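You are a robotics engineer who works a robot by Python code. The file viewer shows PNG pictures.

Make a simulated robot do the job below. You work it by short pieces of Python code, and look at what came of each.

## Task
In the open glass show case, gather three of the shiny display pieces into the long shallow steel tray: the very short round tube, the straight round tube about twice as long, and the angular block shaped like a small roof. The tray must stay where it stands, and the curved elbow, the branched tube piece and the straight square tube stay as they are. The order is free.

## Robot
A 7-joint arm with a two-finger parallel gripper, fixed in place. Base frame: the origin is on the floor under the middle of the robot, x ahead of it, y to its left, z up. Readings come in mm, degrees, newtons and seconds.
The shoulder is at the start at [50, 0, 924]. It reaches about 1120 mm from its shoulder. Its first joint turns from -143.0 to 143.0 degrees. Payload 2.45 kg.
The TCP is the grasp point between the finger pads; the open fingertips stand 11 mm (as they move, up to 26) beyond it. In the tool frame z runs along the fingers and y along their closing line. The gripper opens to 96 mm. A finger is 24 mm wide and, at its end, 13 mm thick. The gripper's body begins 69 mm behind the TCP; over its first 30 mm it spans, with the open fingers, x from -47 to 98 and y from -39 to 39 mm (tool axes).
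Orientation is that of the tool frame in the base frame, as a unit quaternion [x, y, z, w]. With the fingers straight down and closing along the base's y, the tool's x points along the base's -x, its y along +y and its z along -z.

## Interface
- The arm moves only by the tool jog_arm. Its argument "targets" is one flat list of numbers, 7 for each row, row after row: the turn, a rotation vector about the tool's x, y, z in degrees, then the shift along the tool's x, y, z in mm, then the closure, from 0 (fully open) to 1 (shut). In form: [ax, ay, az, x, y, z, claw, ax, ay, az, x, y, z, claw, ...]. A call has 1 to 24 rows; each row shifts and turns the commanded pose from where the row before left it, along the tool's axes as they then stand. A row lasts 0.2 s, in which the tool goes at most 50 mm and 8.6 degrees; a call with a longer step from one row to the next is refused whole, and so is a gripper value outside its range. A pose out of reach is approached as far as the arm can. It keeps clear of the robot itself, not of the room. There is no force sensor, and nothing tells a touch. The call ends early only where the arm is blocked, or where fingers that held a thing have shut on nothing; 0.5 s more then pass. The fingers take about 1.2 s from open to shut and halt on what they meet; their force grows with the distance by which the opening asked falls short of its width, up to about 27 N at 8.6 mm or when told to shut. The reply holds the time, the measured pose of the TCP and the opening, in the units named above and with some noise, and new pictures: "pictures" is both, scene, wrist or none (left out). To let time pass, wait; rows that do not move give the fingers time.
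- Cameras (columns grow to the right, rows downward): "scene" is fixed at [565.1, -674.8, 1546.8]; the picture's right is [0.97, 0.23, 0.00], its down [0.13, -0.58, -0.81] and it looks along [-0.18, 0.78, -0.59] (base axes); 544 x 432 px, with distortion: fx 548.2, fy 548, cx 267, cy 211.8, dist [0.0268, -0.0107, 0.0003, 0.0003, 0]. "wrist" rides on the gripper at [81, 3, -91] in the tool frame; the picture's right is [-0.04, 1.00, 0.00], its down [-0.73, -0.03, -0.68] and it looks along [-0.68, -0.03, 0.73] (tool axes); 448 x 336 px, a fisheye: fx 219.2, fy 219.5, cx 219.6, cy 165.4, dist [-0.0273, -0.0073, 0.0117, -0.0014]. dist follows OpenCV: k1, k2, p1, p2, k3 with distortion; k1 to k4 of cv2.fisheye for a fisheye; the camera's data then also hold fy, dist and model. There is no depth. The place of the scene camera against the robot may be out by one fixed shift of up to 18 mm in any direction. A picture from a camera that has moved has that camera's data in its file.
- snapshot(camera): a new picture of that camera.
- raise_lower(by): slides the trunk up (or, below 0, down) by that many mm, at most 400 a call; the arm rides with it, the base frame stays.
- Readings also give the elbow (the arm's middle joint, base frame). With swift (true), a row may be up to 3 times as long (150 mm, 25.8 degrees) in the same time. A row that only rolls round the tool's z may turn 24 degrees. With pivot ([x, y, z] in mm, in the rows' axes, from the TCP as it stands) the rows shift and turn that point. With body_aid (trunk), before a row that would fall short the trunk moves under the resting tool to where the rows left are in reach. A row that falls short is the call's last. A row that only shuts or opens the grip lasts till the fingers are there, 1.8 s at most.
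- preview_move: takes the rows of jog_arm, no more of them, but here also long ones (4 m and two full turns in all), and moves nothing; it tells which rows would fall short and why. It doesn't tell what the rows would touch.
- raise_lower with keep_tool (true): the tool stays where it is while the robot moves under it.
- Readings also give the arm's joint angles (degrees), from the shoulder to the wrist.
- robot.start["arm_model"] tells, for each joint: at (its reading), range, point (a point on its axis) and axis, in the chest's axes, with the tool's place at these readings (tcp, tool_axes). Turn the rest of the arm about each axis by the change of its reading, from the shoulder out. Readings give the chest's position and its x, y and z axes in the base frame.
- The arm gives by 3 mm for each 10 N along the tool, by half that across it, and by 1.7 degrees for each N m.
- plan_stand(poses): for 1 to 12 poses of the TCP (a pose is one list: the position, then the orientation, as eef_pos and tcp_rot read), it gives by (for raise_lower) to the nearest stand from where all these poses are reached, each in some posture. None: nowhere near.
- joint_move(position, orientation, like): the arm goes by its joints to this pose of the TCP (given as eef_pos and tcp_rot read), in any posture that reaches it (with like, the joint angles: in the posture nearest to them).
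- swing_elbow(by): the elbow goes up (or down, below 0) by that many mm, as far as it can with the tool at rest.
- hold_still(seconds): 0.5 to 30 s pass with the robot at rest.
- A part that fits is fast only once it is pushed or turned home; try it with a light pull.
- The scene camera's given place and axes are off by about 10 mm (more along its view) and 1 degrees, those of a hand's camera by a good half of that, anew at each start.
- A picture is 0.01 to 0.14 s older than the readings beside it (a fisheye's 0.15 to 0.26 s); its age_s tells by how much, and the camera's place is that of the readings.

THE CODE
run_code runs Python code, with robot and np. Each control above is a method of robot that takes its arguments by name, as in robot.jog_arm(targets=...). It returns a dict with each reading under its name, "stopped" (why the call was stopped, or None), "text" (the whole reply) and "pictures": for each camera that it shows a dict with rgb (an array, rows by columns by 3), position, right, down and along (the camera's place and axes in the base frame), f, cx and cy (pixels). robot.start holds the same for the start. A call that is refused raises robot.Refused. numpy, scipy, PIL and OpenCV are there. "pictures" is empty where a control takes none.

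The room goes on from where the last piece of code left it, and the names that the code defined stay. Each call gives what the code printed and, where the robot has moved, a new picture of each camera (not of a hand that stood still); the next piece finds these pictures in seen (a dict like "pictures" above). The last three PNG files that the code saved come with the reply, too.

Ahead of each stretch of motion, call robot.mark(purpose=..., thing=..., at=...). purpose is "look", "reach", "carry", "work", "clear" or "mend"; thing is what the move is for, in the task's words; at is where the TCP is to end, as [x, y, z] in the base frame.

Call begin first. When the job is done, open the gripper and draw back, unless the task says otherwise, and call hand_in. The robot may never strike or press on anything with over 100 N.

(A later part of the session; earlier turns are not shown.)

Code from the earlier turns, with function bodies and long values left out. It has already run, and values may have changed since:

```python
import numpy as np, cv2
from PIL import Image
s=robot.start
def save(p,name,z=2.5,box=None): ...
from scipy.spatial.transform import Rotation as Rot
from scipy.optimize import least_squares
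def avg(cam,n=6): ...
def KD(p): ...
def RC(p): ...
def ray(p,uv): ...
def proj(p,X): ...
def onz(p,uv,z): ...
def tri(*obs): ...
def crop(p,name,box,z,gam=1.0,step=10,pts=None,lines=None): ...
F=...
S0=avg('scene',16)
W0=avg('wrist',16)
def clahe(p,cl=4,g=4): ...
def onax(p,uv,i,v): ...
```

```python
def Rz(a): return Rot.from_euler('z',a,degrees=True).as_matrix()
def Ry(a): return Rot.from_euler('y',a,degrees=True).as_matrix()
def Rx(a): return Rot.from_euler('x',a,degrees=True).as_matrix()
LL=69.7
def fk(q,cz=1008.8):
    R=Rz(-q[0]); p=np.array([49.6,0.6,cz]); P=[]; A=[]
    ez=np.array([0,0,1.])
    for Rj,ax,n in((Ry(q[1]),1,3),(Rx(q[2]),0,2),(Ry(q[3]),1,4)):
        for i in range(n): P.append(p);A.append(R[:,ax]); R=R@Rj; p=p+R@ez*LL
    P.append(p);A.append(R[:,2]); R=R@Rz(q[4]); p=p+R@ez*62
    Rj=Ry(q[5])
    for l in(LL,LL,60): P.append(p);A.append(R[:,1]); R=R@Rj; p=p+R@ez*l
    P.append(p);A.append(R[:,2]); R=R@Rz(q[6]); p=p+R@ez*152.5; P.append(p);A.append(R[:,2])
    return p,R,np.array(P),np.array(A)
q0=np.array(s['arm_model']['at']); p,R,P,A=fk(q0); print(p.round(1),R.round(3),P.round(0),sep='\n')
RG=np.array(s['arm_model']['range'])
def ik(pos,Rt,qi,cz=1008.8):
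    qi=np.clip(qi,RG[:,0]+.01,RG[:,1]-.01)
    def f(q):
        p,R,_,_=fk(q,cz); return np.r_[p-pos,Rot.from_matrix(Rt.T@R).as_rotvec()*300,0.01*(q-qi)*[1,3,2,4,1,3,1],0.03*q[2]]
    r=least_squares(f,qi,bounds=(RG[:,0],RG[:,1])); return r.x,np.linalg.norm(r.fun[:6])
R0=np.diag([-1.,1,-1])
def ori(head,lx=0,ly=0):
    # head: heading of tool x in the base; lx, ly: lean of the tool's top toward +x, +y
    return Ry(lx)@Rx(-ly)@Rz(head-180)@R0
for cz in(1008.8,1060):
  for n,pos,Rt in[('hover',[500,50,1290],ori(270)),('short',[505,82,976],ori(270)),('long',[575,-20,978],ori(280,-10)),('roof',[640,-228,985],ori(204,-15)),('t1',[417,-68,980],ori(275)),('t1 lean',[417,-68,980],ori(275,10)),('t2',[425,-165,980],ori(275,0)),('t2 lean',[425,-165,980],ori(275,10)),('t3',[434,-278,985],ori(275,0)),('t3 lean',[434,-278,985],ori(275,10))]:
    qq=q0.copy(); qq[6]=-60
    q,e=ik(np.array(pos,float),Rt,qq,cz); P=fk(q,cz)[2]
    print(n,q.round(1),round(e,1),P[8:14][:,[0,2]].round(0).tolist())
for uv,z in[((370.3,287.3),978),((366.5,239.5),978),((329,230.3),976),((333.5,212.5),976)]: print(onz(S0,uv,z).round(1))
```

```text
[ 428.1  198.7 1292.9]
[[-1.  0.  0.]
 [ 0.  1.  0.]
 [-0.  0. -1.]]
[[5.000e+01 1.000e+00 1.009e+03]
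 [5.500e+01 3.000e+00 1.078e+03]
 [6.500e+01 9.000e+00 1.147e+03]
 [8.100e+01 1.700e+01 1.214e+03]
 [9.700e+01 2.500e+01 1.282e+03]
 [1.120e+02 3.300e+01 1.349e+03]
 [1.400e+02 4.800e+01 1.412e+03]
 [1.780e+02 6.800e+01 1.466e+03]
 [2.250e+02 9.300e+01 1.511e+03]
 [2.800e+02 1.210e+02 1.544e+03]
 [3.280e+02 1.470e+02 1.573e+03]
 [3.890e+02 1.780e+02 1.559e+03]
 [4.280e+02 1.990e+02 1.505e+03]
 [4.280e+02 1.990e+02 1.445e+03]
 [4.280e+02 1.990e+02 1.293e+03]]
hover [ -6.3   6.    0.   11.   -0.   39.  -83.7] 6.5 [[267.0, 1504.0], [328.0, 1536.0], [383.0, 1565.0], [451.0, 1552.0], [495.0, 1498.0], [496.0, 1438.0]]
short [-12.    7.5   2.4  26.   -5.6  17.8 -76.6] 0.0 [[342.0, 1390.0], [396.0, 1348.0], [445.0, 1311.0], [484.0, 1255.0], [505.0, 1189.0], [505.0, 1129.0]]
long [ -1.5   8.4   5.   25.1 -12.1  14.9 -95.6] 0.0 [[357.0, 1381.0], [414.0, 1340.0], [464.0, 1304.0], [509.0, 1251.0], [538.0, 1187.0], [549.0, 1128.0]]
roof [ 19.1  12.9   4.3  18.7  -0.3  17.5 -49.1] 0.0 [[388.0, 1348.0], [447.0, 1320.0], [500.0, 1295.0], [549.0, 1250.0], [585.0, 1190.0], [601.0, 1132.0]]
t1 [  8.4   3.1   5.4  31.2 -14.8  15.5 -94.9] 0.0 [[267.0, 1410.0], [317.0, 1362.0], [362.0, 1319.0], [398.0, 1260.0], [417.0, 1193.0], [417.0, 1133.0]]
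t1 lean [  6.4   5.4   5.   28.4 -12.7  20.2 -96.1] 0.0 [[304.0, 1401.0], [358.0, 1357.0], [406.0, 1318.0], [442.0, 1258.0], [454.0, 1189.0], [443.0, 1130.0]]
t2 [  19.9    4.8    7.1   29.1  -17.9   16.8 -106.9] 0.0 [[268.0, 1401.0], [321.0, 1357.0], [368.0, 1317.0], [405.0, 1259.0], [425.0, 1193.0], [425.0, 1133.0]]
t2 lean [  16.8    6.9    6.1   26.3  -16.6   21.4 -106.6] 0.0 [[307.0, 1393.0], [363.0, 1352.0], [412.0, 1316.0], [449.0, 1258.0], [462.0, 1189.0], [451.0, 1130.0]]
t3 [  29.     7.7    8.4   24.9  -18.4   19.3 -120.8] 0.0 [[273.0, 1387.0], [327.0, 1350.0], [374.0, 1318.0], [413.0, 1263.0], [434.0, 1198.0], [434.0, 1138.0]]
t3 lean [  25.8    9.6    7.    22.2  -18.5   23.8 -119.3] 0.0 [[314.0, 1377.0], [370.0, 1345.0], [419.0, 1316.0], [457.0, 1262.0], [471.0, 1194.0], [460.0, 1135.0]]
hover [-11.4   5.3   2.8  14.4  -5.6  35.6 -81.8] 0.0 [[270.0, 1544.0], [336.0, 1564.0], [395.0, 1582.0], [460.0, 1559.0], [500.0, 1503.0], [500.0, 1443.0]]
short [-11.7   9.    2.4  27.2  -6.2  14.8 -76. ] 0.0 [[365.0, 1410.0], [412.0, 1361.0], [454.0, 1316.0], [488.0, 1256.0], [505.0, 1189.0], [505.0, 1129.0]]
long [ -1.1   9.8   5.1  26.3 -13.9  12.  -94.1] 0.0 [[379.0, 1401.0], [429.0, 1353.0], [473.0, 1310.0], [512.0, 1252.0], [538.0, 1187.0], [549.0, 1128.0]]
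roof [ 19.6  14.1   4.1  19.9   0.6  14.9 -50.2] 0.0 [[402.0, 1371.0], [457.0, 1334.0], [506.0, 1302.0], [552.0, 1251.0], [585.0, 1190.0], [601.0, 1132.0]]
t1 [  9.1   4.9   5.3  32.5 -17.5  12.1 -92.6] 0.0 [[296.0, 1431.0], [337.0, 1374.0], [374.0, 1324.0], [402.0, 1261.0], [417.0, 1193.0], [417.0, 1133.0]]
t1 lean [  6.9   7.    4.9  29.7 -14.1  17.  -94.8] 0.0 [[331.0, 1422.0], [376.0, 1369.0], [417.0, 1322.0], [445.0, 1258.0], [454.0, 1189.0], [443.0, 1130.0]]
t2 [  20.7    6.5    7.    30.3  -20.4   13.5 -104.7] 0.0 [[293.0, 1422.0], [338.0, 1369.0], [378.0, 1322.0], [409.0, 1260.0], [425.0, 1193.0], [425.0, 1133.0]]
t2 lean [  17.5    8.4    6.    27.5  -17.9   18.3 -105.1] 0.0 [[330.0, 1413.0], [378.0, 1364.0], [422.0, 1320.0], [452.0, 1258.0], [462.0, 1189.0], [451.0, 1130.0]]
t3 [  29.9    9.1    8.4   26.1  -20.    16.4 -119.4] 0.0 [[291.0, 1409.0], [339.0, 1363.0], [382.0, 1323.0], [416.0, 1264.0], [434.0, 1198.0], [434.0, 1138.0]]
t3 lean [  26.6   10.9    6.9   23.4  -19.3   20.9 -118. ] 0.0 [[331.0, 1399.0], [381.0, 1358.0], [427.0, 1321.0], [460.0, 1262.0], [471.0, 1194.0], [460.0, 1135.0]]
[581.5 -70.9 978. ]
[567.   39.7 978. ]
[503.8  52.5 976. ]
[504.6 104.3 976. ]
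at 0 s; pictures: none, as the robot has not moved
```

```python
np.set_printoptions(suppress=True,precision=2)
def circ(c,a,r,n=33):
    a=np.array(a,float);a/=np.linalg.norm(a); u=np.cross(a,[0.1,0.05,1]);u/=np.linalg.norm(u);v=np.cross(a,u);t=np.linspace(0,2*np.pi,n)
    return np.array(c)+r*(np.outer(np.cos(t),u)+np.outer(np.sin(t),v))
p,R,P,A=fk(q0)
L=[]
for i in range(6):
    for h in(-50,50): L.append(circ(P[i]+h*A[i],A[i],45))
crop(S0,'a.png',(0,0,180,300),4,step=20,lines=L)
crop(S0,'b.png',(0,0,180,300),4,step=20)
cur={'p':np.array(s['eef_pos']),'R':Rot.from_quat(s['tcp_rot']).as_matrix(),'c':0.0}
def rows_of(poses,st=None):
    st=st or cur; p,R=st['p'],st['R']; out=[]
    for p2,R2,c in poses:
        out+=list(Rot.from_matrix(R.T@R2).as_rotvec(degrees=True))+list(R.T@(np.array(p2)-p))+[c]; p,R=np.array(p2,float),R2
    return [float(x) for x in out]
r=robot.preview_move(targets=rows_of([([500,50,1285],ori(270),0),([505,80,990],ori(270),0)])); print(r)
```

```text
{'stopped': None, 'text': 'would fall short: row 1 (row 1: joint 6 at its end (1 is at the shoulder); short by 10.0 mm and 5.0 degrees; another posture of the arm reaches the last pose; with body_aid the robot looks for a place from which the rows are in reach)', 'would fall short': 'row 1 (row 1: joint 6 at its end (1 is at the shoulder); short by 10.0 mm and 5.0 degrees; another posture of the arm reaches the last pose; with body_aid the robot looks for a place from which the rows are in reach)', 'pictures': {}}
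at 0 s; pictures: scene, wrist, a.png, b.png
```

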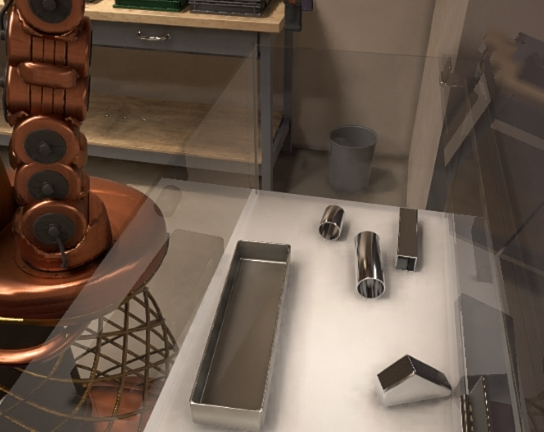

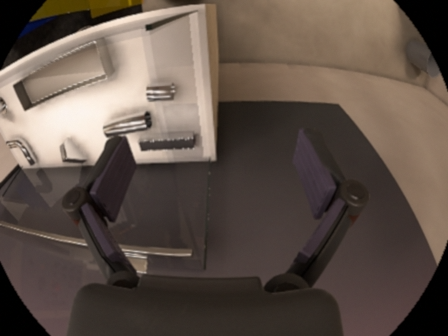

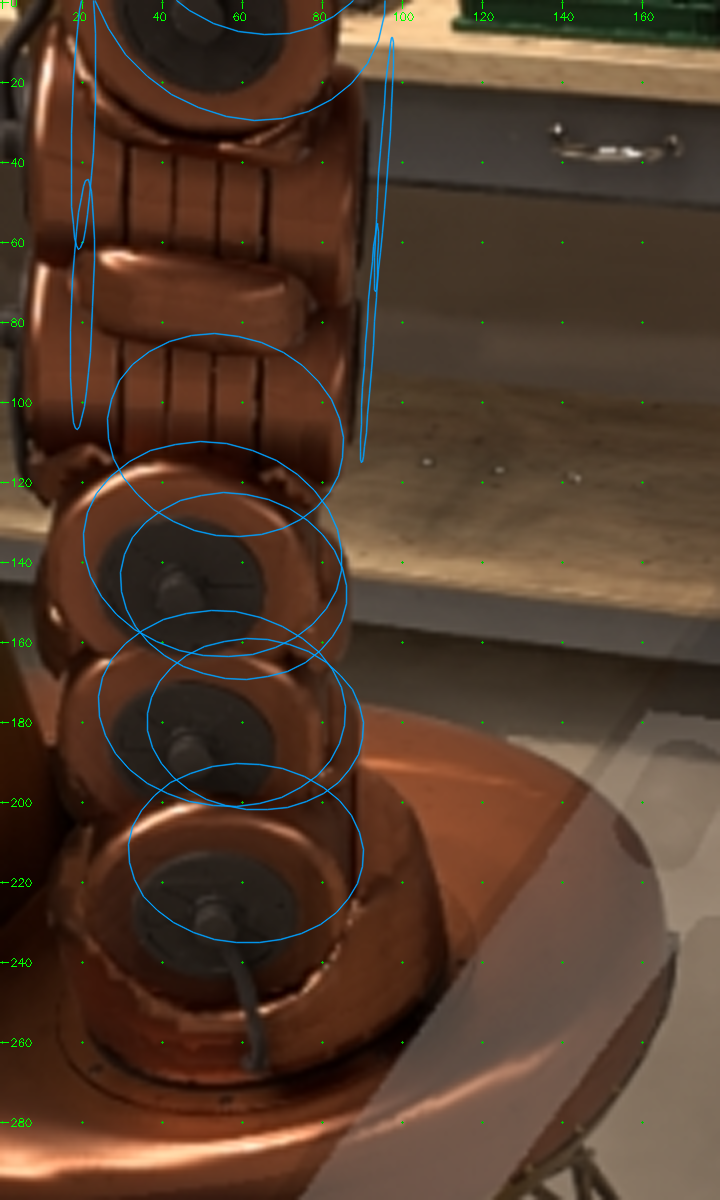

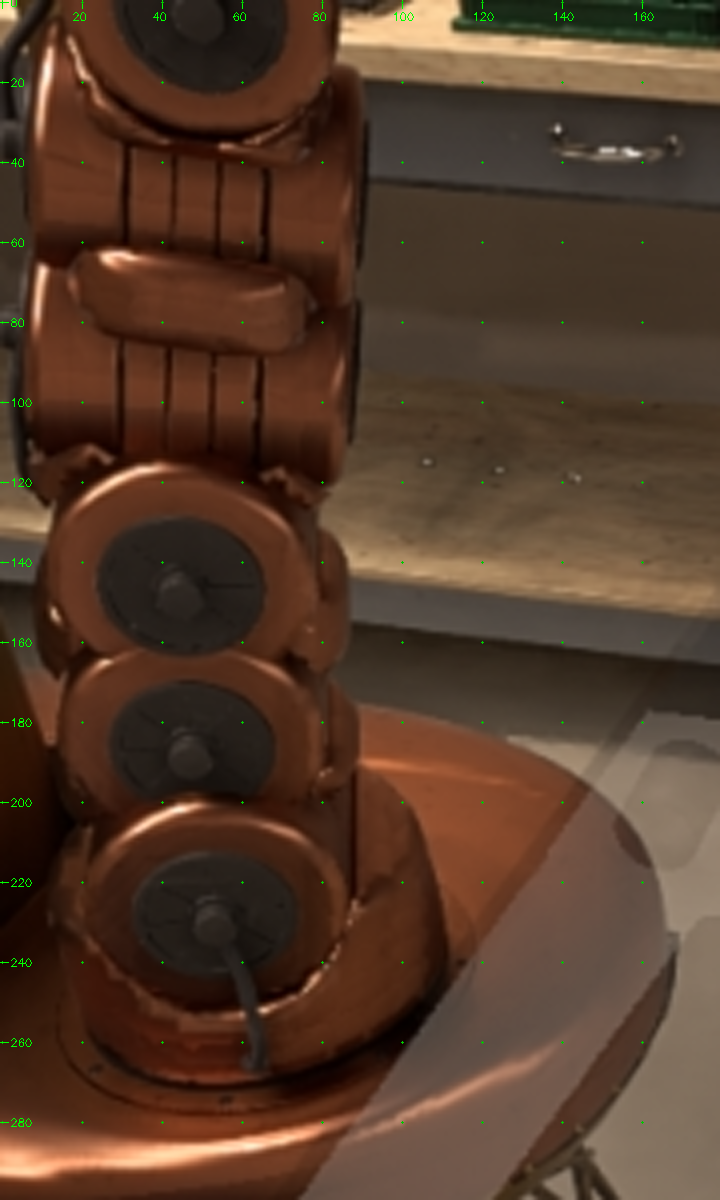

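```python
def toolR(r): return Rot.from_quat(r['tcp_rot']).as_matrix()
CAL={'s':np.zeros(6),'w':np.zeros(6)}
def corr(p,c=None):
    c=c or CAL; q=dict(p); R=RC(p)
    if p['model']=='fisheye': x=c['w']; q['position']=p['position']+R@x[:3]
    else: x=c['s']; q['position']=p['position']+x[:3]
    R=R@Rot.from_rotvec(x[3:],degrees=True).as_matrix(); q['right'],q['down'],q['along']=R.T; return q
V={'S0':S0,'W0':W0}
OBS={k:{'S0':a,'W0':b} for k,(a,b) in F.items() if k[:2] in('tr','fl','po','sq')}
OBS['top fl']={'S0':(484,59),'W0':(204,269)}
_,_,P0,A0=fk(q0)
ARM=[(P0[i],-A0[i],uv) for i,uv in((0,(53.5,227.5)),(1,(47.3,185.5)),(2,(44.6,145.8)))]
KNOWN=[]
LEV=[['tray nl','tray fl','tray nr','tray fr'],['floor nl','floor fl','post bot'],['sq1','sq2','sq3','sq4'],['post top','top fl']]
def ba(verbose=True):
    keys=[k for k in OBS if len(OBS[k])>1]
    X0=np.array([tri(*[(corr(V[v]),uv) for v,uv in OBS[k].items()])[0] for k in keys])
    def f(x,det=False):
        c={'s':x[:6],'w':x[6:12]}; h=x[12]; X=x[13:].reshape(-1,3); C={v:corr(V[v],c) for v in V}
        r=[x[:3]/12,x[3:6]/0.7,x[6:9]/3.5,x[9:12]/0.4,[(h-58)/3]]; D={}
        for k,Xk in zip(keys,X):
            for v,uv in OBS[k].items():
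                e=proj(C[v],Xk)-uv; r.append(e/0.7); D.setdefault(k,{})[v]=e.round(1).tolist()
        for Pp,Aa,uv in ARM: r.append((proj(C['S0'],Pp+h*Aa)-uv)/1.0)
        for Xk,v,uv,sg in KNOWN: r.append((proj(C[v],Xk)-uv)/sg)
        for g in LEV:
            z=np.array([X[keys.index(k),2] for k in g if k in keys]); r.append((z-z.mean())/0.7)
        return D if det else np.concatenate(r)
    res=least_squares(f,np.r_[CAL['s'],CAL['w'],58,X0.ravel()],loss='soft_l1',f_scale=2)
    x=res.x; CAL['s']=x[:6];CAL['w']=x[6:12]; X=dict(zip(keys,x[13:].reshape(-1,3)))
    sd=np.sqrt(np.diag(np.linalg.inv(res.jac.T@res.jac)))
    if verbose:
        print(x[:13],res.cost); D=f(x,True)
        for i,k in enumerate(keys): print(k,X[k].round(1),sd[13+3*i:16+3*i].round(1),D[k])
    return X
X=ba()
Sc=corr(S0);Wc=corr(W0)
for uv in [(440,83),(441,71),(461,394),(463,432),(439,55)]: print(uv,onz(Sc,uv,X['post top'][2]+10).round(0))
```

```text
[ 1.8  16.01 -9.94  0.71 -0.    0.08  0.21 -0.    3.7   0.4  -0.12 -0.07
 58.01] 12.271840391087412
tray nl [ 374.7  -25.5 1009.4] [3.  3.3 3.7] {'S0': [0.0, 0.0], 'W0': [-0.0, -0.1]}
tray fl [ 454.5  -18.9 1009.5] [3.4 3.5 3.7] {'S0': [-0.2, 0.1], 'W0': [0.2, 0.2]}
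tray nr [ 398.7 -314.2 1009.4] [3.8 3.9 3.8] {'S0': [0.1, -0.0], 'W0': [-0.3, -0.2]}
tray fr [ 478.6 -308.2 1009.3] [4.  4.1 3.8] {'S0': [-0.1, -0.0], 'W0': [0.0, 0.3]}
floor nl [344.6 176.8 970.6] [3.  4.  4.5] {'S0': [-0.1, -0.0], 'W0': [0.0, 0.1]}
floor fl [708.6 178.4 970.7] [5.3 4.7 4.5] {'S0': [-0.2, 0.2], 'W0': [0.1, 0.3]}
post top [ 357.3  160.6 1251.8] [2.6 3.3 2.9] {'S0': [-0.4, -0.5], 'W0': [0.0, 0.2]}
post bot [356.1 162.  970.6] [3.  3.9 4.5] {'S0': [-0.1, -0.0], 'W0': [0.0, 0.1]}
sq1 [615.7   6.8 999.5] [4.4 3.9 4.1] {'S0': [0.6, -0.6], 'W0': [-0.8, -0.7]}
sq2 [ 643.4    5.8 1000. ] [4.6 4.  4.1] {'S0': [-0.1, 0.3], 'W0': [0.3, -0.0]}
sq3 [615.  133.5 999.7] [4.5 4.1 4.1] {'S0': [0.3, -0.3], 'W0': [-0.2, -0.5]}
sq4 [643.8 133.5 999.9] [4.7 4.2 4.1] {'S0': [-0.2, 0.3], 'W0': [0.2, 0.2]}
top fl [ 697.2  162.8 1252.5] [5.1 4.  3. ] {'S0': [0.0, 0.4], 'W0': [0.2, -0.2]}
(440, 83) [ 632.   37. 1262.]
(441, 71) [ 634.   79. 1262.]
(461, 394) [ 632. -438. 1262.]
(463, 432) [ 632. -463. 1262.]
(439, 55) [ 633.  141. 1262.]
at 0 s; pictures: none, as the robot has not moved
```

```python
from scipy.interpolate import PchipInterpolator, CubicSpline
BOX={'near':([353,-590,970],[360,165,1253]),'left':([353,158,970],[700,165,1253]),'right':([353,-590,970],[700,-570,1253]),'far':([693,-590,970],[700,165,1253]),
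'strip':([628,-590,1250],[700,165,1266]),'lamp':([655,-560,1235],[678,145,1252]),'lid':([630,-590,1260],[640,165,1560])}
DIM={'r':50,'h':66}
def cyl(c,a,r,h):
    return np.vstack([circ(c+t*a,a,r,17) for t in np.linspace(-h,h,5)])
def boxpts(lo,hi,n=4):
    g=np.meshgrid(*[np.linspace(lo[i],hi[i],n) for i in range(3)]); return np.c_[g[0].ravel(),g[1].ravel(),g[2].ravel()]
def clear(q,cz,w=96):
    p,R,P,A=fk(q,cz); parts={}
    for i in (5,6,7,8,10,11,12): parts['L%d'%i]=np.vstack([cyl(P[i],A[i],DIM['r'],DIM['h']-10),P[i]+A[i]*DIM['h'],P[i]-A[i]*DIM['h']])
    parts['L9']=cyl(P[9],A[9],52,35); parts['L13']=cyl(P[13]+A[13]*10,A[13],52,40)
    parts['body']=p+boxpts([-47,-42,-125],[105,42,-69])@R.T
    parts['fing']=p+boxpts([-13,-w/2-24,-69],[13,w/2+24,11+15*np.sqrt(max(0,1-w/96))])@R.T
    out={}
    for b,(lo,hi) in BOX.items():
        out[b]=min((round(float(np.linalg.norm(np.maximum(0,np.maximum(np.array(lo)-x,x-np.array(hi))),axis=1).min())),n) for n,x in parts.items())
    return out
ST={'k':np.r_[s['eef_pos'],180,0,0,0.0],'q':q0.copy(),'cz':1008.8}
def path(keys,v=35,w=6.5,nmin=3,ease=True):
    # keys: x,y,z,heading,lean x,lean y,claw; smooth curve through them, eased at both ends
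    K=np.vstack([ST['k']]+[np.array(k,float) for k in keys])
    cost=lambda D:np.maximum(np.maximum(np.linalg.norm(D[:,:3],axis=1)/v,np.linalg.norm(D[:,3:6],axis=1)/w),1e-4)
    t=np.r_[0,np.cumsum(cost(np.diff(K,axis=0)))]; f=PchipInterpolator(t,K)
    tt=np.linspace(0,t[-1],400); D=f(tt); sc=np.r_[0,np.cumsum(cost(np.diff(D,axis=0)))]
    n=max(nmin,int(np.ceil(sc[-1]+2)))
    sp=np.ones(n); sp[0]=sp[-1]=0.33
    if n>3: sp[1]=sp[-2]=0.7
    u=np.cumsum(sp)/sp.sum()*sc[-1]
    return f(np.interp(u,sc,tt))
def poses(Kp): return [(k[:3],ori(*k[3:6]),float(np.clip(k[6],0,1))) for k in Kp]
def check(Kp,verbose=True,pv=True):
    q=ST['q'].copy()
    for k,(p,R,c) in zip(Kp,poses(Kp)):
        q,e=ik(p,R,q,ST['cz']); cl=clear(q,ST['cz'],96*(1-c)); m=sorted(cl.items(),key=lambda a:a[1][0])[:2]
        if verbose: print(k.round(1),q.round(0),round(e,1),m)
    if pv: print(robot.preview_move(targets=rows_of(poses(Kp)))['text'])
def go(Kp,pictures='none'):
    global last
    r=robot.jog_arm(targets=rows_of(poses(Kp)),pictures=pictures); last=r
    p,R,c=poses(Kp)[-1]; cur.update(p=np.array(p),R=R,c=c); ST.update(k=np.array(Kp[-1]),q=np.array(r['joint angles']),cz=r['chest position'][2])
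    print(r['text']); print('stopped',r['stopped'],'err',np.array(r['eef_pos'])-p,Rot.from_matrix(R.T@toolR(r)).as_rotvec(degrees=True)); print(clear(ST['q'],ST['cz'],r['width']))
    return r
Kp=path([[462,125,1296,190,-4,0,0],[490,60,1272,205,-4,-2,0]]); check(Kp)
for k in([503,70,1090,268,0,-7,.35],[503,85,1000,268,0,-7,.35],[572,-10,1002,278,-10,-5,.35],[633,-218,1010,204,-18,0,.4],[633,-218,1010,204,-22,0,.4],[417,-60,1002,275,8,-7,.6],[425,-155,1002,275,8,-5,.6],[434,-260,1012,275,4,-20,.6],[434,-260,1012,275,0,-20,.6]):
    check([np.array(k,float)],pv=False)
```

```text
[ 432.7  189.4 1293.6  181.    -0.7    0.     0. ] [-26.   5.  -0.  12.  -0.  39.  25.] 0.3 [('left', (29, 'fing')), ('near', (67, 'fing'))]
[ 442.2  168.8 1295.2  183.4   -2.2    0.     0. ] [-25.   4.   0.  12.  -2.  38.  20.] 0.0 [('left', (34, 'fing')), ('near', (77, 'fing'))]
[ 455.7  139.2 1296.   187.6   -3.8    0.     0. ] [-22.   4.   1.  13.  -3.  38.  12.] 0.0 [('left', (31, 'fing')), ('near', (86, 'fing'))]
[ 468.8  109.5 1294.4  192.9   -4.    -0.1    0. ] [-18.   4.   1.  13.  -4.  38.   3.] 0.0 [('left', (31, 'fing')), ('near', (87, 'fing'))]
[ 480.4   82.8 1284.9  198.9   -4.    -0.9    0. ] [-14.   4.   2.  13.  -4.  37.  -7.] 0.0 [('left', (21, 'fing')), ('near', (88, 'fing'))]
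[ 487.1   66.9 1276.2  203.    -4.    -1.7    0. ] [-11.   4.   2.  14.  -2.  36. -14.] 0.0 [('left', (23, 'fing')), ('near', (85, 'body'))]
[ 490.   60. 1272.  205.   -4.   -2.    0.] [ -9.   4.   1.  14.  -1.  36. -17.] 0.0 [('left', (28, 'fing')), ('near', (81, 'body'))]
every row is in reach
[ 503.    70.  1090.   268.     0.    -7.     0.4] [-14.   5.   9.  22. -12.  25. -76.] 0.0 [('left', (48, 'body')), ('lid', (67, 'L12'))]
[ 503.    85.  1000.   268.     0.    -7.     0.4] [-14.   6.  10.  26. -15.  19. -73.] 0.0 [('left', (31, 'L12')), ('near', (55, 'L9'))]
[ 572.   -10.  1002.   278.   -10.    -5.     0.4] [ -6.   7.  12.  24. -21.  17. -91.] 0.0 [('strip', (48, 'L12')), ('lid', (53, 'L12'))]
[ 633.  -218.  1010.   204.   -18.     0.     0.4] [ 14.  11.   9.  20.  -9.  17. -46.] 0.0 [('strip', (7, 'L12')), ('lid', (13, 'L12'))]
[ 633.  -218.  1010.   204.   -22.     0.     0.4] [ 14.  10.  10.  21. -10.  14. -46.] 0.0 [('far', (21, 'fing')), ('strip', (21, 'L12'))]
[ 417.   -60.  1002.   275.     8.    -7.     0.6] [  5.   4.  13.  28. -22.  22. -93.] 0.0 [('near', (10, 'fing')), ('strip', (136, 'L12'))]
[ 425.  -155.  1002.   275.     8.    -5.     0.6] [  14.    6.   13.   26.  -24.   23. -104.] 0.0 [('near', (18, 'fing')), ('strip', (119, 'L12'))]
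[ 434.  -260.  1012.   275.     4.   -20.     0.6] [  27.   10.   13.   19.  -10.   28. -130.] 0.0 [('near', (0, 'L11')), ('strip', (110, 'L12'))]
[ 434.  -260.  1012.   275.     0.   -20.     0.6] [  28.    9.   15.   20.  -10.   27. -132.] 0.0 [('near', (0, 'L11')), ('strip', (124, 'L12'))]
at 0 s; pictures: scene, wrist
```

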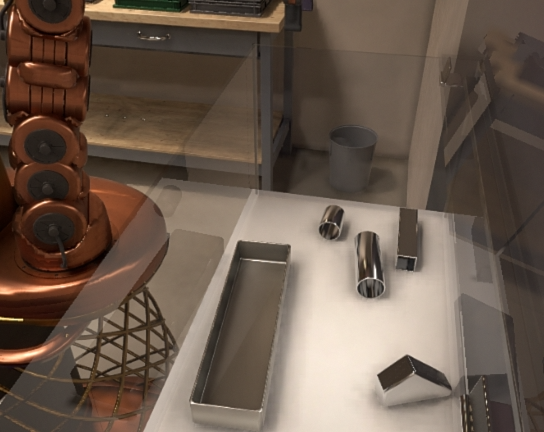

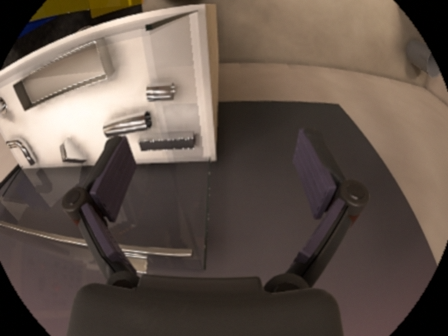

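```python
robot.mark(purpose='reach',thing='the very short round tube',at=[503,85,1000])
Kp=path([[462,125,1297,189,-4,0,0],[490,58,1274,203,-4,-2,0]])
go(Kp)
W1=avg('wrist',8); S1=avg('scene',4)
crop(W1,'a.png',(0,0,448,336),3,step=20); crop(W1,'b.png',(0,0,280,190),5); crop(S1,'c.png',(240,0,544,220),4,step=20,gam=0.7)
```

```text
clock: 2.0
eef_pos: [489.8, 58.0, 1275.8]
tcp_rot: [-0.199, 0.979, 0.011, 0.04]
width: 96.2
joint angles: [-21.1, 3.8, 7.3, 13.7, -14.2, 36.1, -10.6]
elbow: [245.0, -3.8, 1504.2]
joints allow a turn about the tool's z of: [200.0, -170.0]
trunk travel left (down, up): [-584.0, 56.0]
chest position: [-0.4, 0.8, 1008.8]
chest axes: [[1.0, 0.0, 0.0], [0.0, 1.0, -0.0002], [0.0, 0.0002, 1.0]]
stopped None err [-0.2  0.   1.8] [-0.04 -0.28  0.09]
{'near': (82, 'body'), 'left': (30, 'fing'), 'right': (552, 'body'), 'far': (163, 'fing'), 'strip': (98, 'fing'), 'lamp': (125, 'fing'), 'lid': (86, 'body')}
at 2 s; pictures: scene, wrist, a.png, b.png, c.png
```

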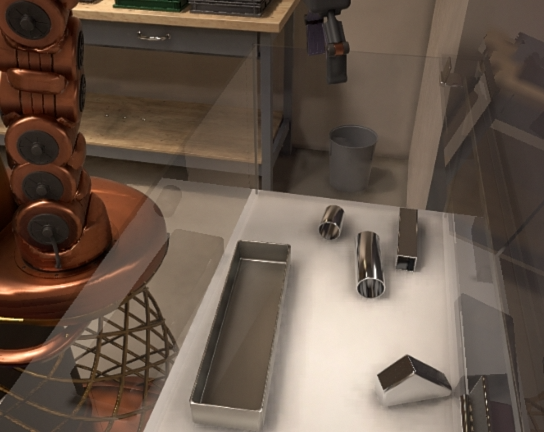

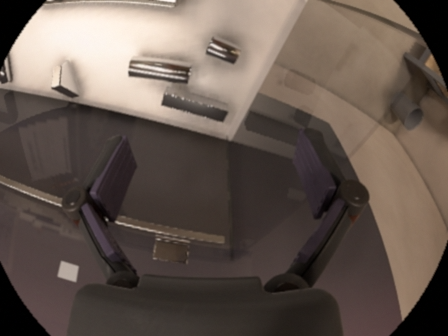

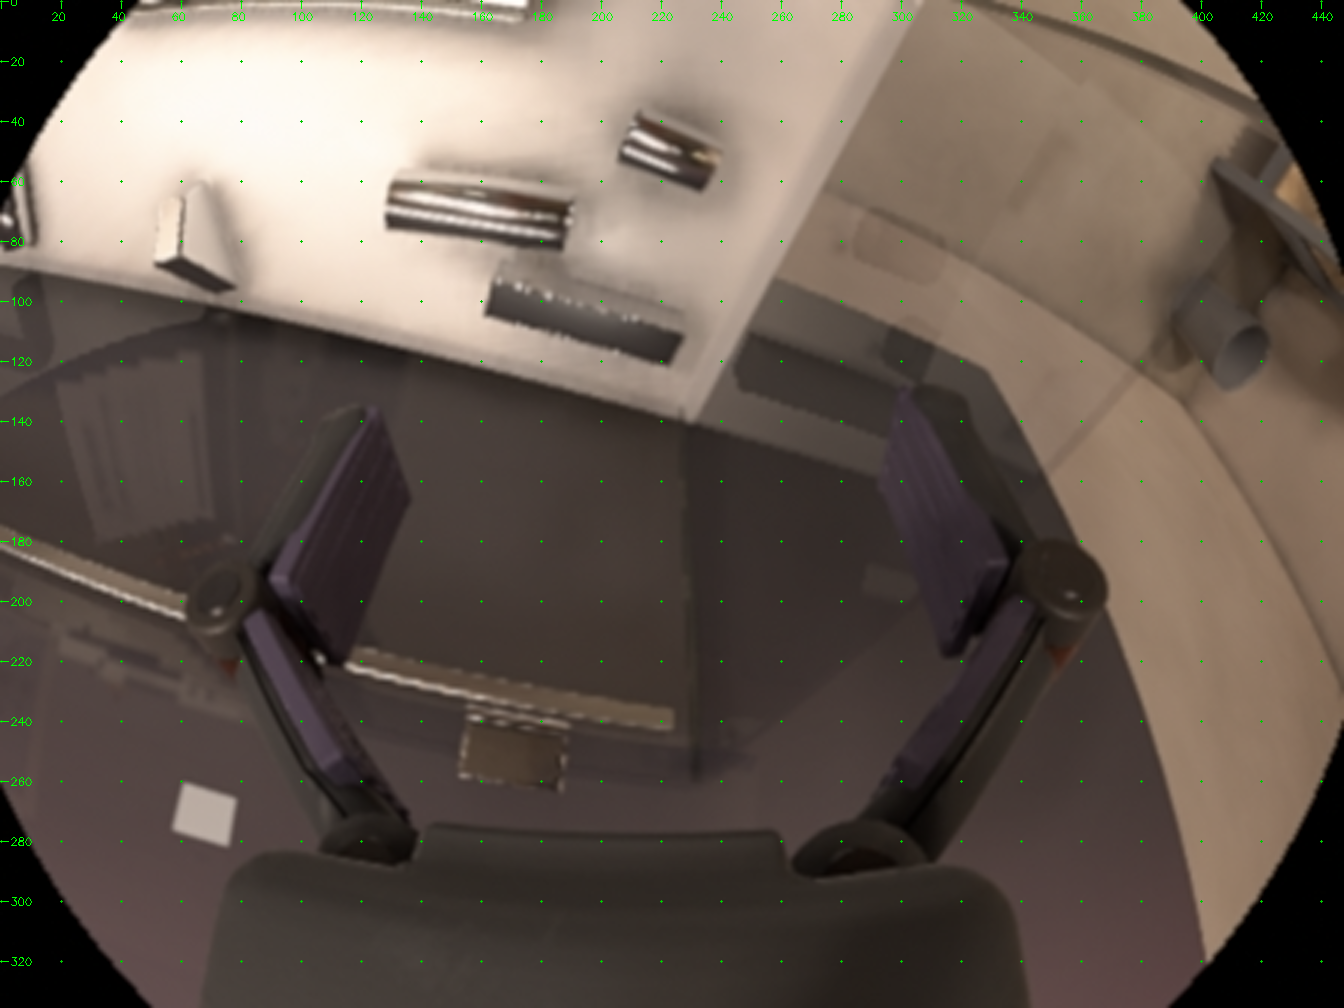

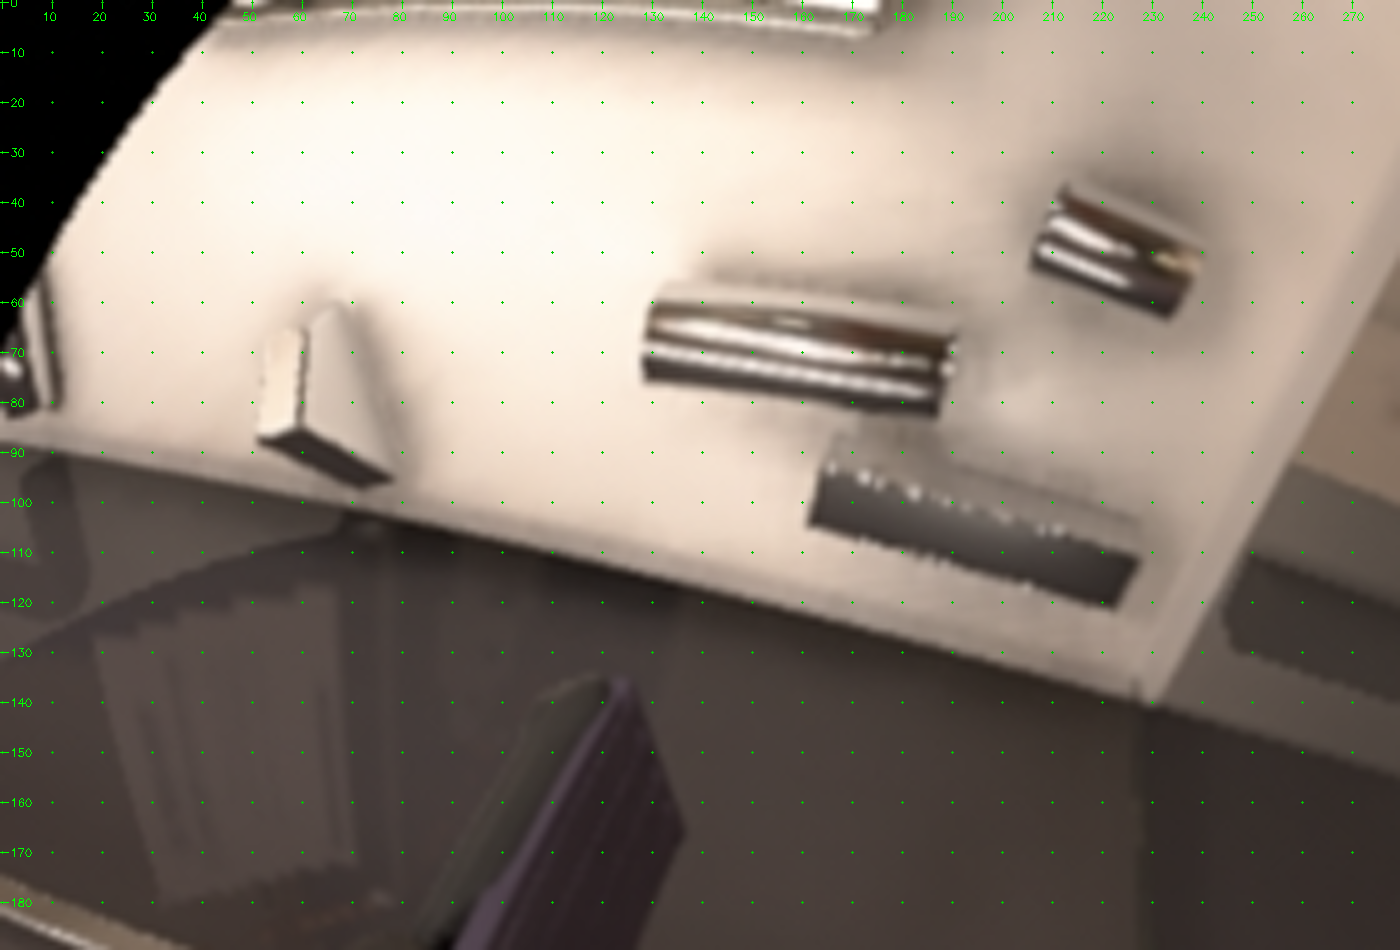

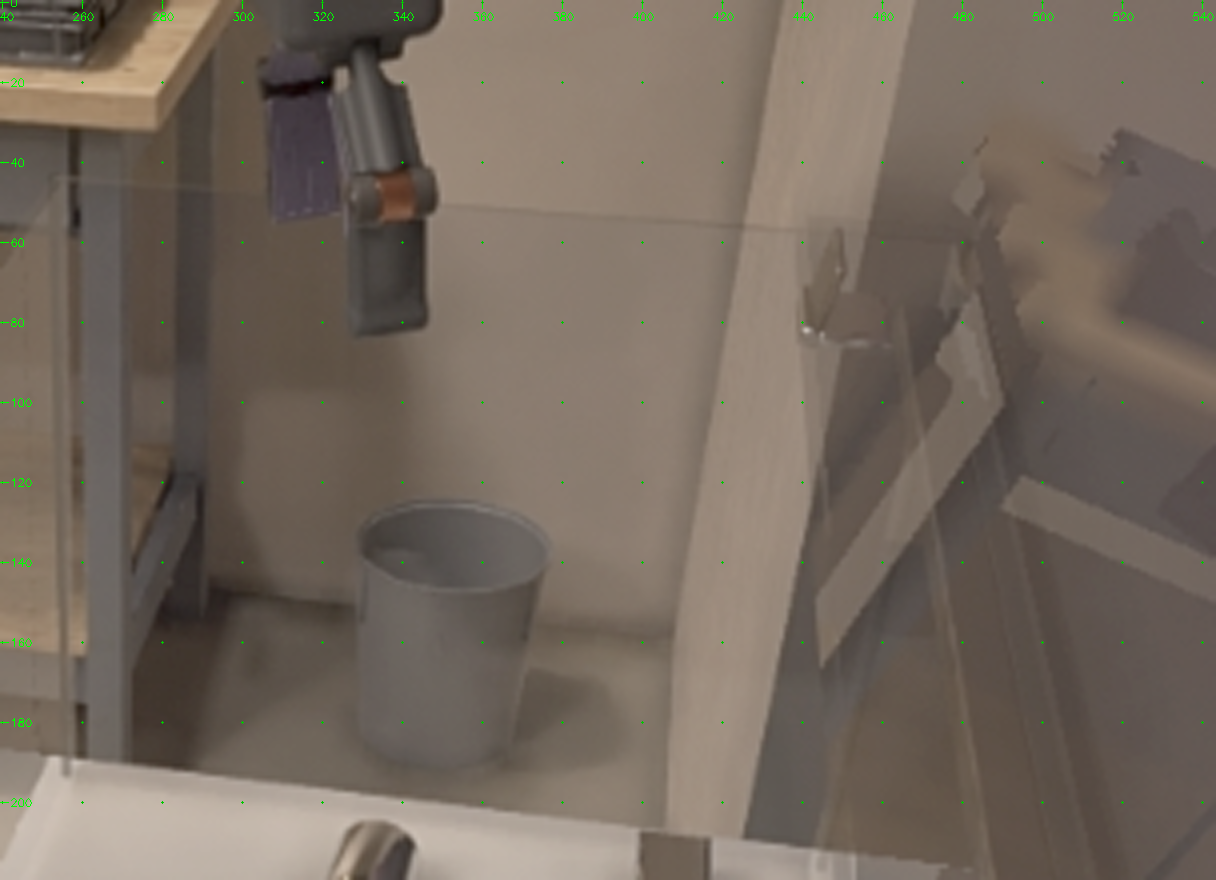

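```python
V['W1']=W1; r1=last
def tp(r,x): return np.array(r['eef_pos'])+toolR(r)@np.array(x,float)
for k,uv in {'sq1':(164.8,92),'sq2':(161,104.5),'sq3':(227.7,111),'sq4':(222.5,121.7),'floor fl':(231,140.7),'top fl':(231,260),'tray fl':(174,6.5)}.items(): OBS[k]['W1']=uv
OBS['ridge a']={'S0':(407,354),'W0':(66.5,158),'W1':(59.5,85)}
OBS['ridge b']={'S0':(414,371.5),'W0':(62.5,161.5),'W1':(51,87.5)}
OBS['eave a']={'S0':(443,373),'W0':(86,160),'W1':(78.5,95.5)}
OBS['eave b']={'S0':(451.5,390),'W1':(71.5,97.5)}
OBS['eave c']={'S0':(376.7,374.5),'W1':(61.5,64)}
OBS['eave d']={'S0':(384,391.5),'W1':(53.5,66)}
OBS['hinge1']={'S0':(449,57),'W0':(146,273),'W1':(187,263)}
OBS['hinge2']={'S0':(450,67),'W1':(152.5,258)}
OBS['knuck1']={'S0':(441,72),'W0':(146,257),'W1':(189,241)}
OBS['knuck2']={'S0':(441,83),'W1':(155,235.5)}
OBS['lamp']={'W0':(191,252.5),'W1':(224,239.5)}
for x,uv in(((12,-48,11),(124.5,135)),((-12,-48,11),(136.5,166)),((12,48,11),(301,128.5)),((-12,48,11),(293,161))):
    print(proj(corr(W1),tp(r1,x)),proj(W1,tp(r1,x)),uv); KNOWN.append((tp(r1,x),'W1',uv,1.5))
for x,uv in(((12,48,11),(308,54.5)),((0,-59,10.5),(337,82.5))):
    print(proj(corr(S0),tp(r1,x)),uv); KNOWN.append((tp(r1,x),'S0',uv,1.0))
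X=ba()
print(fk(np.array(r1['joint angles']))[0])
for Xk,v,uv,sg in KNOWN: print(proj(corr(V[v]),Xk)-uv)
```

```text
[135.45 135.79] [137.5  135.26] (124.5, 135)
[145.32 166.03] [146.98 164.68] (136.5, 166)
[301.21 130.6 ] [298.88 130.06] (301, 128.5)
[294.14 161.98] [292.15 160.55] (293, 161)
[314.25  54.68] (308, 54.5)
[344.05  82.72] (337, 82.5)
[12.67  6.34  2.48  0.13 -0.11  0.2   4.24 -0.8   9.37 -0.08 -0.24 -0.07
 62.1 ] 33.66006313744404
tray nl [ 380.5  -24.8 1001.7] [1.3 1.7 1.7] {'S0': [0.3, 0.0], 'W0': [-0.2, -0.3]}
tray fl [ 462.5  -18.7 1001.9] [1.1 1.3 1.7] {'S0': [0.1, 0.4], 'W0': [0.1, 0.5], 'W1': [0.3, -0.4]}
tray nr [ 404.  -318.8 1001.6] [2.  1.7 1.8] {'S0': [0.3, -0.0], 'W0': [-0.7, -0.4]}
tray fr [ 486.3 -312.6 1001.6] [1.8 1.7 1.8] {'S0': [-0.1, -0.1], 'W0': [-0.0, 0.4]}
floor nl [350.7 179.5 961.7] [1.3 1.7 2.2] {'S0': [0.3, -0.0], 'W0': [-0.1, -0.3]}
floor fl [722.  181.2 961.8] [1.8 1.9 2.2] {'S0': [-0.2, 0.1], 'W0': [0.4, 0.4], 'W1': [-0.3, -0.1]}
post top [ 361.7  165.  1249.5] [0.8 0.8 1.2] {'S0': [-1.4, -0.5], 'W0': [0.1, 0.4]}
post bot [362.3 164.6 961.8] [1.3 1.6 2.2] {'S0': [0.3, -0.0], 'W0': [-0.1, -0.3]}
sq1 [626.8   6.7 992.1] [1.3 1.4 1.8] {'S0': [0.3, -0.5], 'W0': [-0.7, -0.3], 'W1': [0.1, 0.1]}
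sq2 [655.5   5.5 992.6] [1.4 1.5 1.8] {'S0': [-0.1, 0.5], 'W0': [0.4, 0.5], 'W1': [0.2, -0.3]}
sq3 [626.7 134.7 992.3] [1.4 1.6 1.8] {'S0': [0.5, -0.2], 'W0': [-0.5, 0.1], 'W1': [0.5, -0.6]}
sq4 [655.7 134.7 992.4] [1.4 1.6 1.8] {'S0': [-0.2, 0.4], 'W0': [0.0, 0.6], 'W1': [0.3, -0.2]}
top fl [ 710.1  165.2 1250.2] [1.3 1.3 1.2] {'S0': [-0.1, 0.8], 'W0': [0.2, 1.2], 'W1': [0.1, -0.6]}
ridge a [ 642.2 -211.7 1021.5] [1.5 1.5 2. ] {'S0': [-0.1, 0.1], 'W0': [-0.1, 0.6], 'W1': [0.2, -0.2]}
ridge b [ 651.  -235.6 1021.8] [1.6 1.6 2. ] {'S0': [0.3, -0.1], 'W0': [-0.5, -0.0], 'W1': [0.2, -0.5]}
eave a [ 692.5 -191.5  975. ] [1.6 1.6 2.2] {'S0': [-0.0, 0.0], 'W0': [-0.0, 0.7], 'W1': [0.2, -0.4]}
eave b [ 702.5 -213.6  973.7] [1.7 1.7 2.4] {'S0': [0.3, -0.1], 'W1': [-0.1, -0.6]}
eave c [ 610.8 -226.2  992.3] [1.6 1.6 2.2] {'S0': [0.1, -0.0], 'W1': [-0.1, -0.2]}
eave d [ 620.3 -248.6  991.9] [1.7 1.6 2.3] {'S0': [-0.3, 0.1], 'W1': [0.2, 0.6]}
hinge1 [ 653.2   85.1 1280.5] [1.2 1.  1.1] {'S0': [0.3, -0.7], 'W0': [-0.2, -0.1], 'W1': [0.1, -0.6]}
hinge2 [ 652.7   45.1 1281.7] [1.3 1.1 1.1] {'S0': [0.2, -0.6], 'W1': [-0.1, -0.6]}
knuck1 [ 646.1   84.3 1256.9] [1.2 1.  1.2] {'S0': [-0.4, 0.9], 'W0': [0.2, 0.1], 'W1': [-0.0, 0.9]}
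knuck2 [ 645.2   44.4 1258. ] [1.3 1.1 1.2] {'S0': [-0.3, 0.6], 'W1': [0.1, 0.7]}
lamp [ 686.6  144.7 1227.7] [2.7 1.3 1.8] {'W0': [-0.0, 0.5], 'W1': [0.0, -0.4]}
[ 489.1    57.95 1273.46]
[ 1.34 -0.56]
[ 0.5  -0.47]
[-2.33 -0.14]
[-1.47  0.3 ]
[ 0.26 -0.36]
[-0.35 -0.25]
at 2 s; pictures: none, as the robot has not moved
```

```python
for Pp,Aa,uv in ARM: print(proj(corr(S0),Pp+62*Aa)-uv)
def jac(q,cz):
    p,R,P,A=fk(q,cz); J=np.zeros((6,7)); grp={1:[0,1,2],2:[3,4],3:[5,6,7,8],4:[9],5:[10,11,12],6:[13]}
    a=np.array([0,0,-1.]); J[:,0]=np.r_[np.cross(a,p-P[0]),a]
    for j,g in grp.items():
        for i in g: J[:,j]+=np.r_[np.cross(A[i],p-P[i]),A[i]]
    return p,R,J
WT=np.ones(7)
def ik(pos,Rt,qi,cz=1008.8):
    q=np.array(qi,float)
    for it in range(300):
        p,R,J=jac(q,cz); e=np.r_[pos-p,Rot.from_matrix(Rt@R.T).as_rotvec()]
        n=np.linalg.norm(e*[1,1,1,300,300,300])
        if n<0.02: break
        e*=min(1,10/n); Wi=np.diag(1/WT**2)
        q=np.clip(q+np.degrees(Wi@J.T@np.linalg.solve(J@Wi@J.T,e)),RG[:,0],RG[:,1])
    return q,n
for w in([1]*7,[1,3,2,4,1,3,1],[1,1,1,1,.5,.5,.5],[1,1,1,1,1,1,.1],[2,1,1,1,1,1,1]):
    WT=np.array(w,float); q=q0
    for p,R,c in poses(Kp): q,e=ik(p,R,q)
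    print(w,q.round(1))
WT=np.ones(7)
print(tri((corr(S0),(329,230.3)),(corr(W1),(209.5,44))),tri((corr(S0),(333.5,212.5)),(corr(W1),(237.5,55))))
print(tri((corr(S0),(370.3,287.3)),(corr(W1),(131,65))),tri((corr(S0),(366.5,239.5)),(corr(W1),(189.5,72))))
Kp=path([[500,56,1200,235,-2,-5,0.12],[508,67,1100,269,0,-7,0.25]]); check(Kp)
```

```text
[ 0.16 -5.35]
[-0.13  0.46]
[-0.29  0.35]
[1, 1, 1, 1, 1, 1, 1] [-21.7   3.9   7.5  13.6 -14.9  36.2 -10.4]
[1, 3, 2, 4, 1, 3, 1] [-18.6   4.    6.   13.7 -11.5  36.1 -11.6]
[1, 1, 1, 1, 0.5, 0.5, 0.5] [-22.9   3.8   8.1  13.5 -16.1  36.3 -10. ]
[1, 1, 1, 1, 1, 1, 0.1] [-16.2   4.1   4.9  13.8  -9.   36.  -12.4]
[2, 1, 1, 1, 1, 1, 1] [-24.9   3.7   9.   13.4 -18.3  36.4  -9.3]
(array([514.3,  55.9, 982.4]), [0.3, 0.3]) (array([515.8, 107.8, 982.6]), [0.5, 0.5])
(array([591.2, -69.7, 986.2]), [0.8, 0.8]) (array([576.6,  40.1, 986. ]), [1.0, 1.0])
[ 490.7   57.7 1270.   205.    -3.9   -2.2    0. ] [-21.   4.   8.  14. -15.  36. -12.] 0.0 [('left', (30, 'fing')), ('near', (79, 'body'))]
[ 492.1   57.1 1261.3  209.1   -3.6   -2.7    0. ] [-22.   4.   8.  14. -15.  35. -16.] 0.0 [('left', (32, 'fing')), ('near', (71, 'body'))]
[ 494.1   56.5 1248.3  215.1   -3.2   -3.3    0. ] [-22.   4.   9.  15. -16.  35. -22.] 0.0 [('left', (36, 'fing')), ('near', (60, 'body'))]
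[ 496.    56.2 1234.5  221.    -2.9   -3.8    0.1] [-23.   4.  10.  16. -18.  34. -27.] 0.0 [('left', (41, 'fing')), ('near', (50, 'body'))]
[ 497.8   56.  1220.2  227.    -2.5   -4.4    0.1] [-23.   3.  11.  16. -19.  33. -33.] 0.0 [('near', (43, 'body')), ('left', (45, 'fing'))]
[ 499.4   56.  1205.2  233.    -2.1   -4.8    0.1] [-24.   3.  12.  17. -20.  32. -38.] 0.0 [('near', (42, 'body')), ('left', (50, 'fing'))]
[ 501.    56.2 1189.6  238.9   -1.8   -5.3    0.1] [-24.   3.  13.  18. -22.  31. -43.] 0.0 [('left', (48, 'body')), ('near', (49, 'body'))]
[ 502.6   57.2 1173.3  244.9   -1.4   -5.7    0.2] [-24.   3.  14.  18. -23.  31. -48.] 0.0 [('left', (48, 'body')), ('near', (58, 'body'))]
[ 504.    58.9 1156.2  250.9   -1.1   -6.1    0.2] [-25.   3.  15.  19. -25.  30. -53.] 0.0 [('left', (49, 'body')), ('strip', (66, 'fing'))]
[ 505.4   61.2 1138.3  256.9   -0.7   -6.4    0.2] [-25.   4.  16.  20. -26.  29. -58.] 0.0 [('left', (50, 'body')), ('lid', (62, 'L12'))]
[ 506.7   63.9 1119.8  262.8   -0.4   -6.7    0.2] [-25.   4.  17.  20. -28.  28. -63.] 0.0 [('left', (51, 'body')), ('lid', (59, 'L12'))]
[ 507.6   66.  1106.4  267.    -0.1   -6.9    0.2] [-25.   4.  18.  21. -29.  27. -67.] 0.0 [('left', (52, 'body')), ('lid', (57, 'L12'))]
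[ 508.    67.  1100.   269.    -0.    -7.     0.2] [-25.   4.  18.  21. -30.  27. -69.] 0.0 [('left', (52, 'L13')), ('lid', (56, 'L12'))]
every row is in reach
at 2 s; pictures: scene, wrist
```

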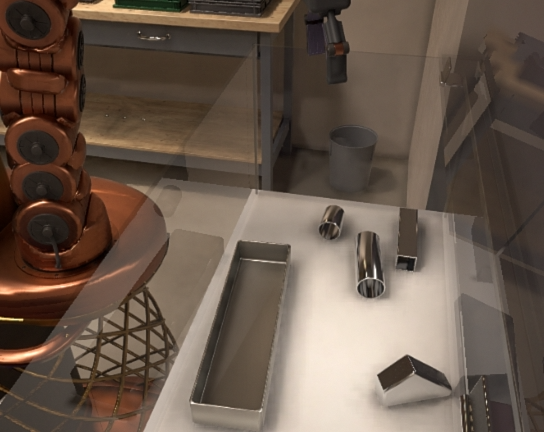

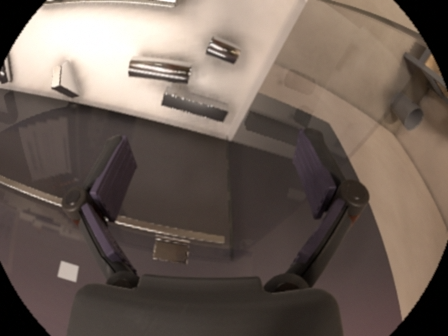

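```python
ARM=ARM[1:]
robot.mark(purpose='reach',thing='the very short round tube',at=[513,81,995])
Kp=path([[502,56,1200,235,-2,-5,0.14],[512,67,1090,269,0,-7,0.3]])
r2=go(Kp)
W2=avg('wrist',8); S2=avg('scene',8); V['W2']=W2; V['S2']=S2
crop(W2,'a.png',(0,0,448,336),3,step=20,pts=proj(corr(W2),np.array([X[k] for k in('sq1','sq2','sq3','sq4','floor nl','floor fl','post bot','tray fl')])))
crop(S2,'b.png',(220,0,470,260),5,step=10,gam=0.7)
```

```text
clock: 5.1
eef_pos: [511.5, 64.5, 1090.6]
tcp_rot: [-0.699, 0.712, 0.045, 0.044]
width: 66.7
joint angles: [-24.1, 4.3, 18.2, 21.1, -29.0, 26.4, -69.3]
elbow: [306.9, -46.6, 1419.7]
joints allow a turn about the tool's z of: [280.0, -110.0]
trunk travel left (down, up): [-584.0, 56.0]
chest position: [-0.5, 0.9, 1008.8]
chest axes: [[1.0, 0.0, 0.0001], [0.0, 1.0, -0.0002], [-0.0001, 0.0002, 1.0]]
stopped None err [-0.5 -2.5  0.6] [-0.02 -0.22  0.06]
{'near': (94, 'fing'), 'left': (54, 'L12'), 'right': (478, 'L7'), 'far': (122, 'L12'), 'strip': (56, 'L12'), 'lamp': (86, 'L12'), 'lid': (53, 'L12')}
at 5 s; pictures: scene, wrist, a.png, b.png
```

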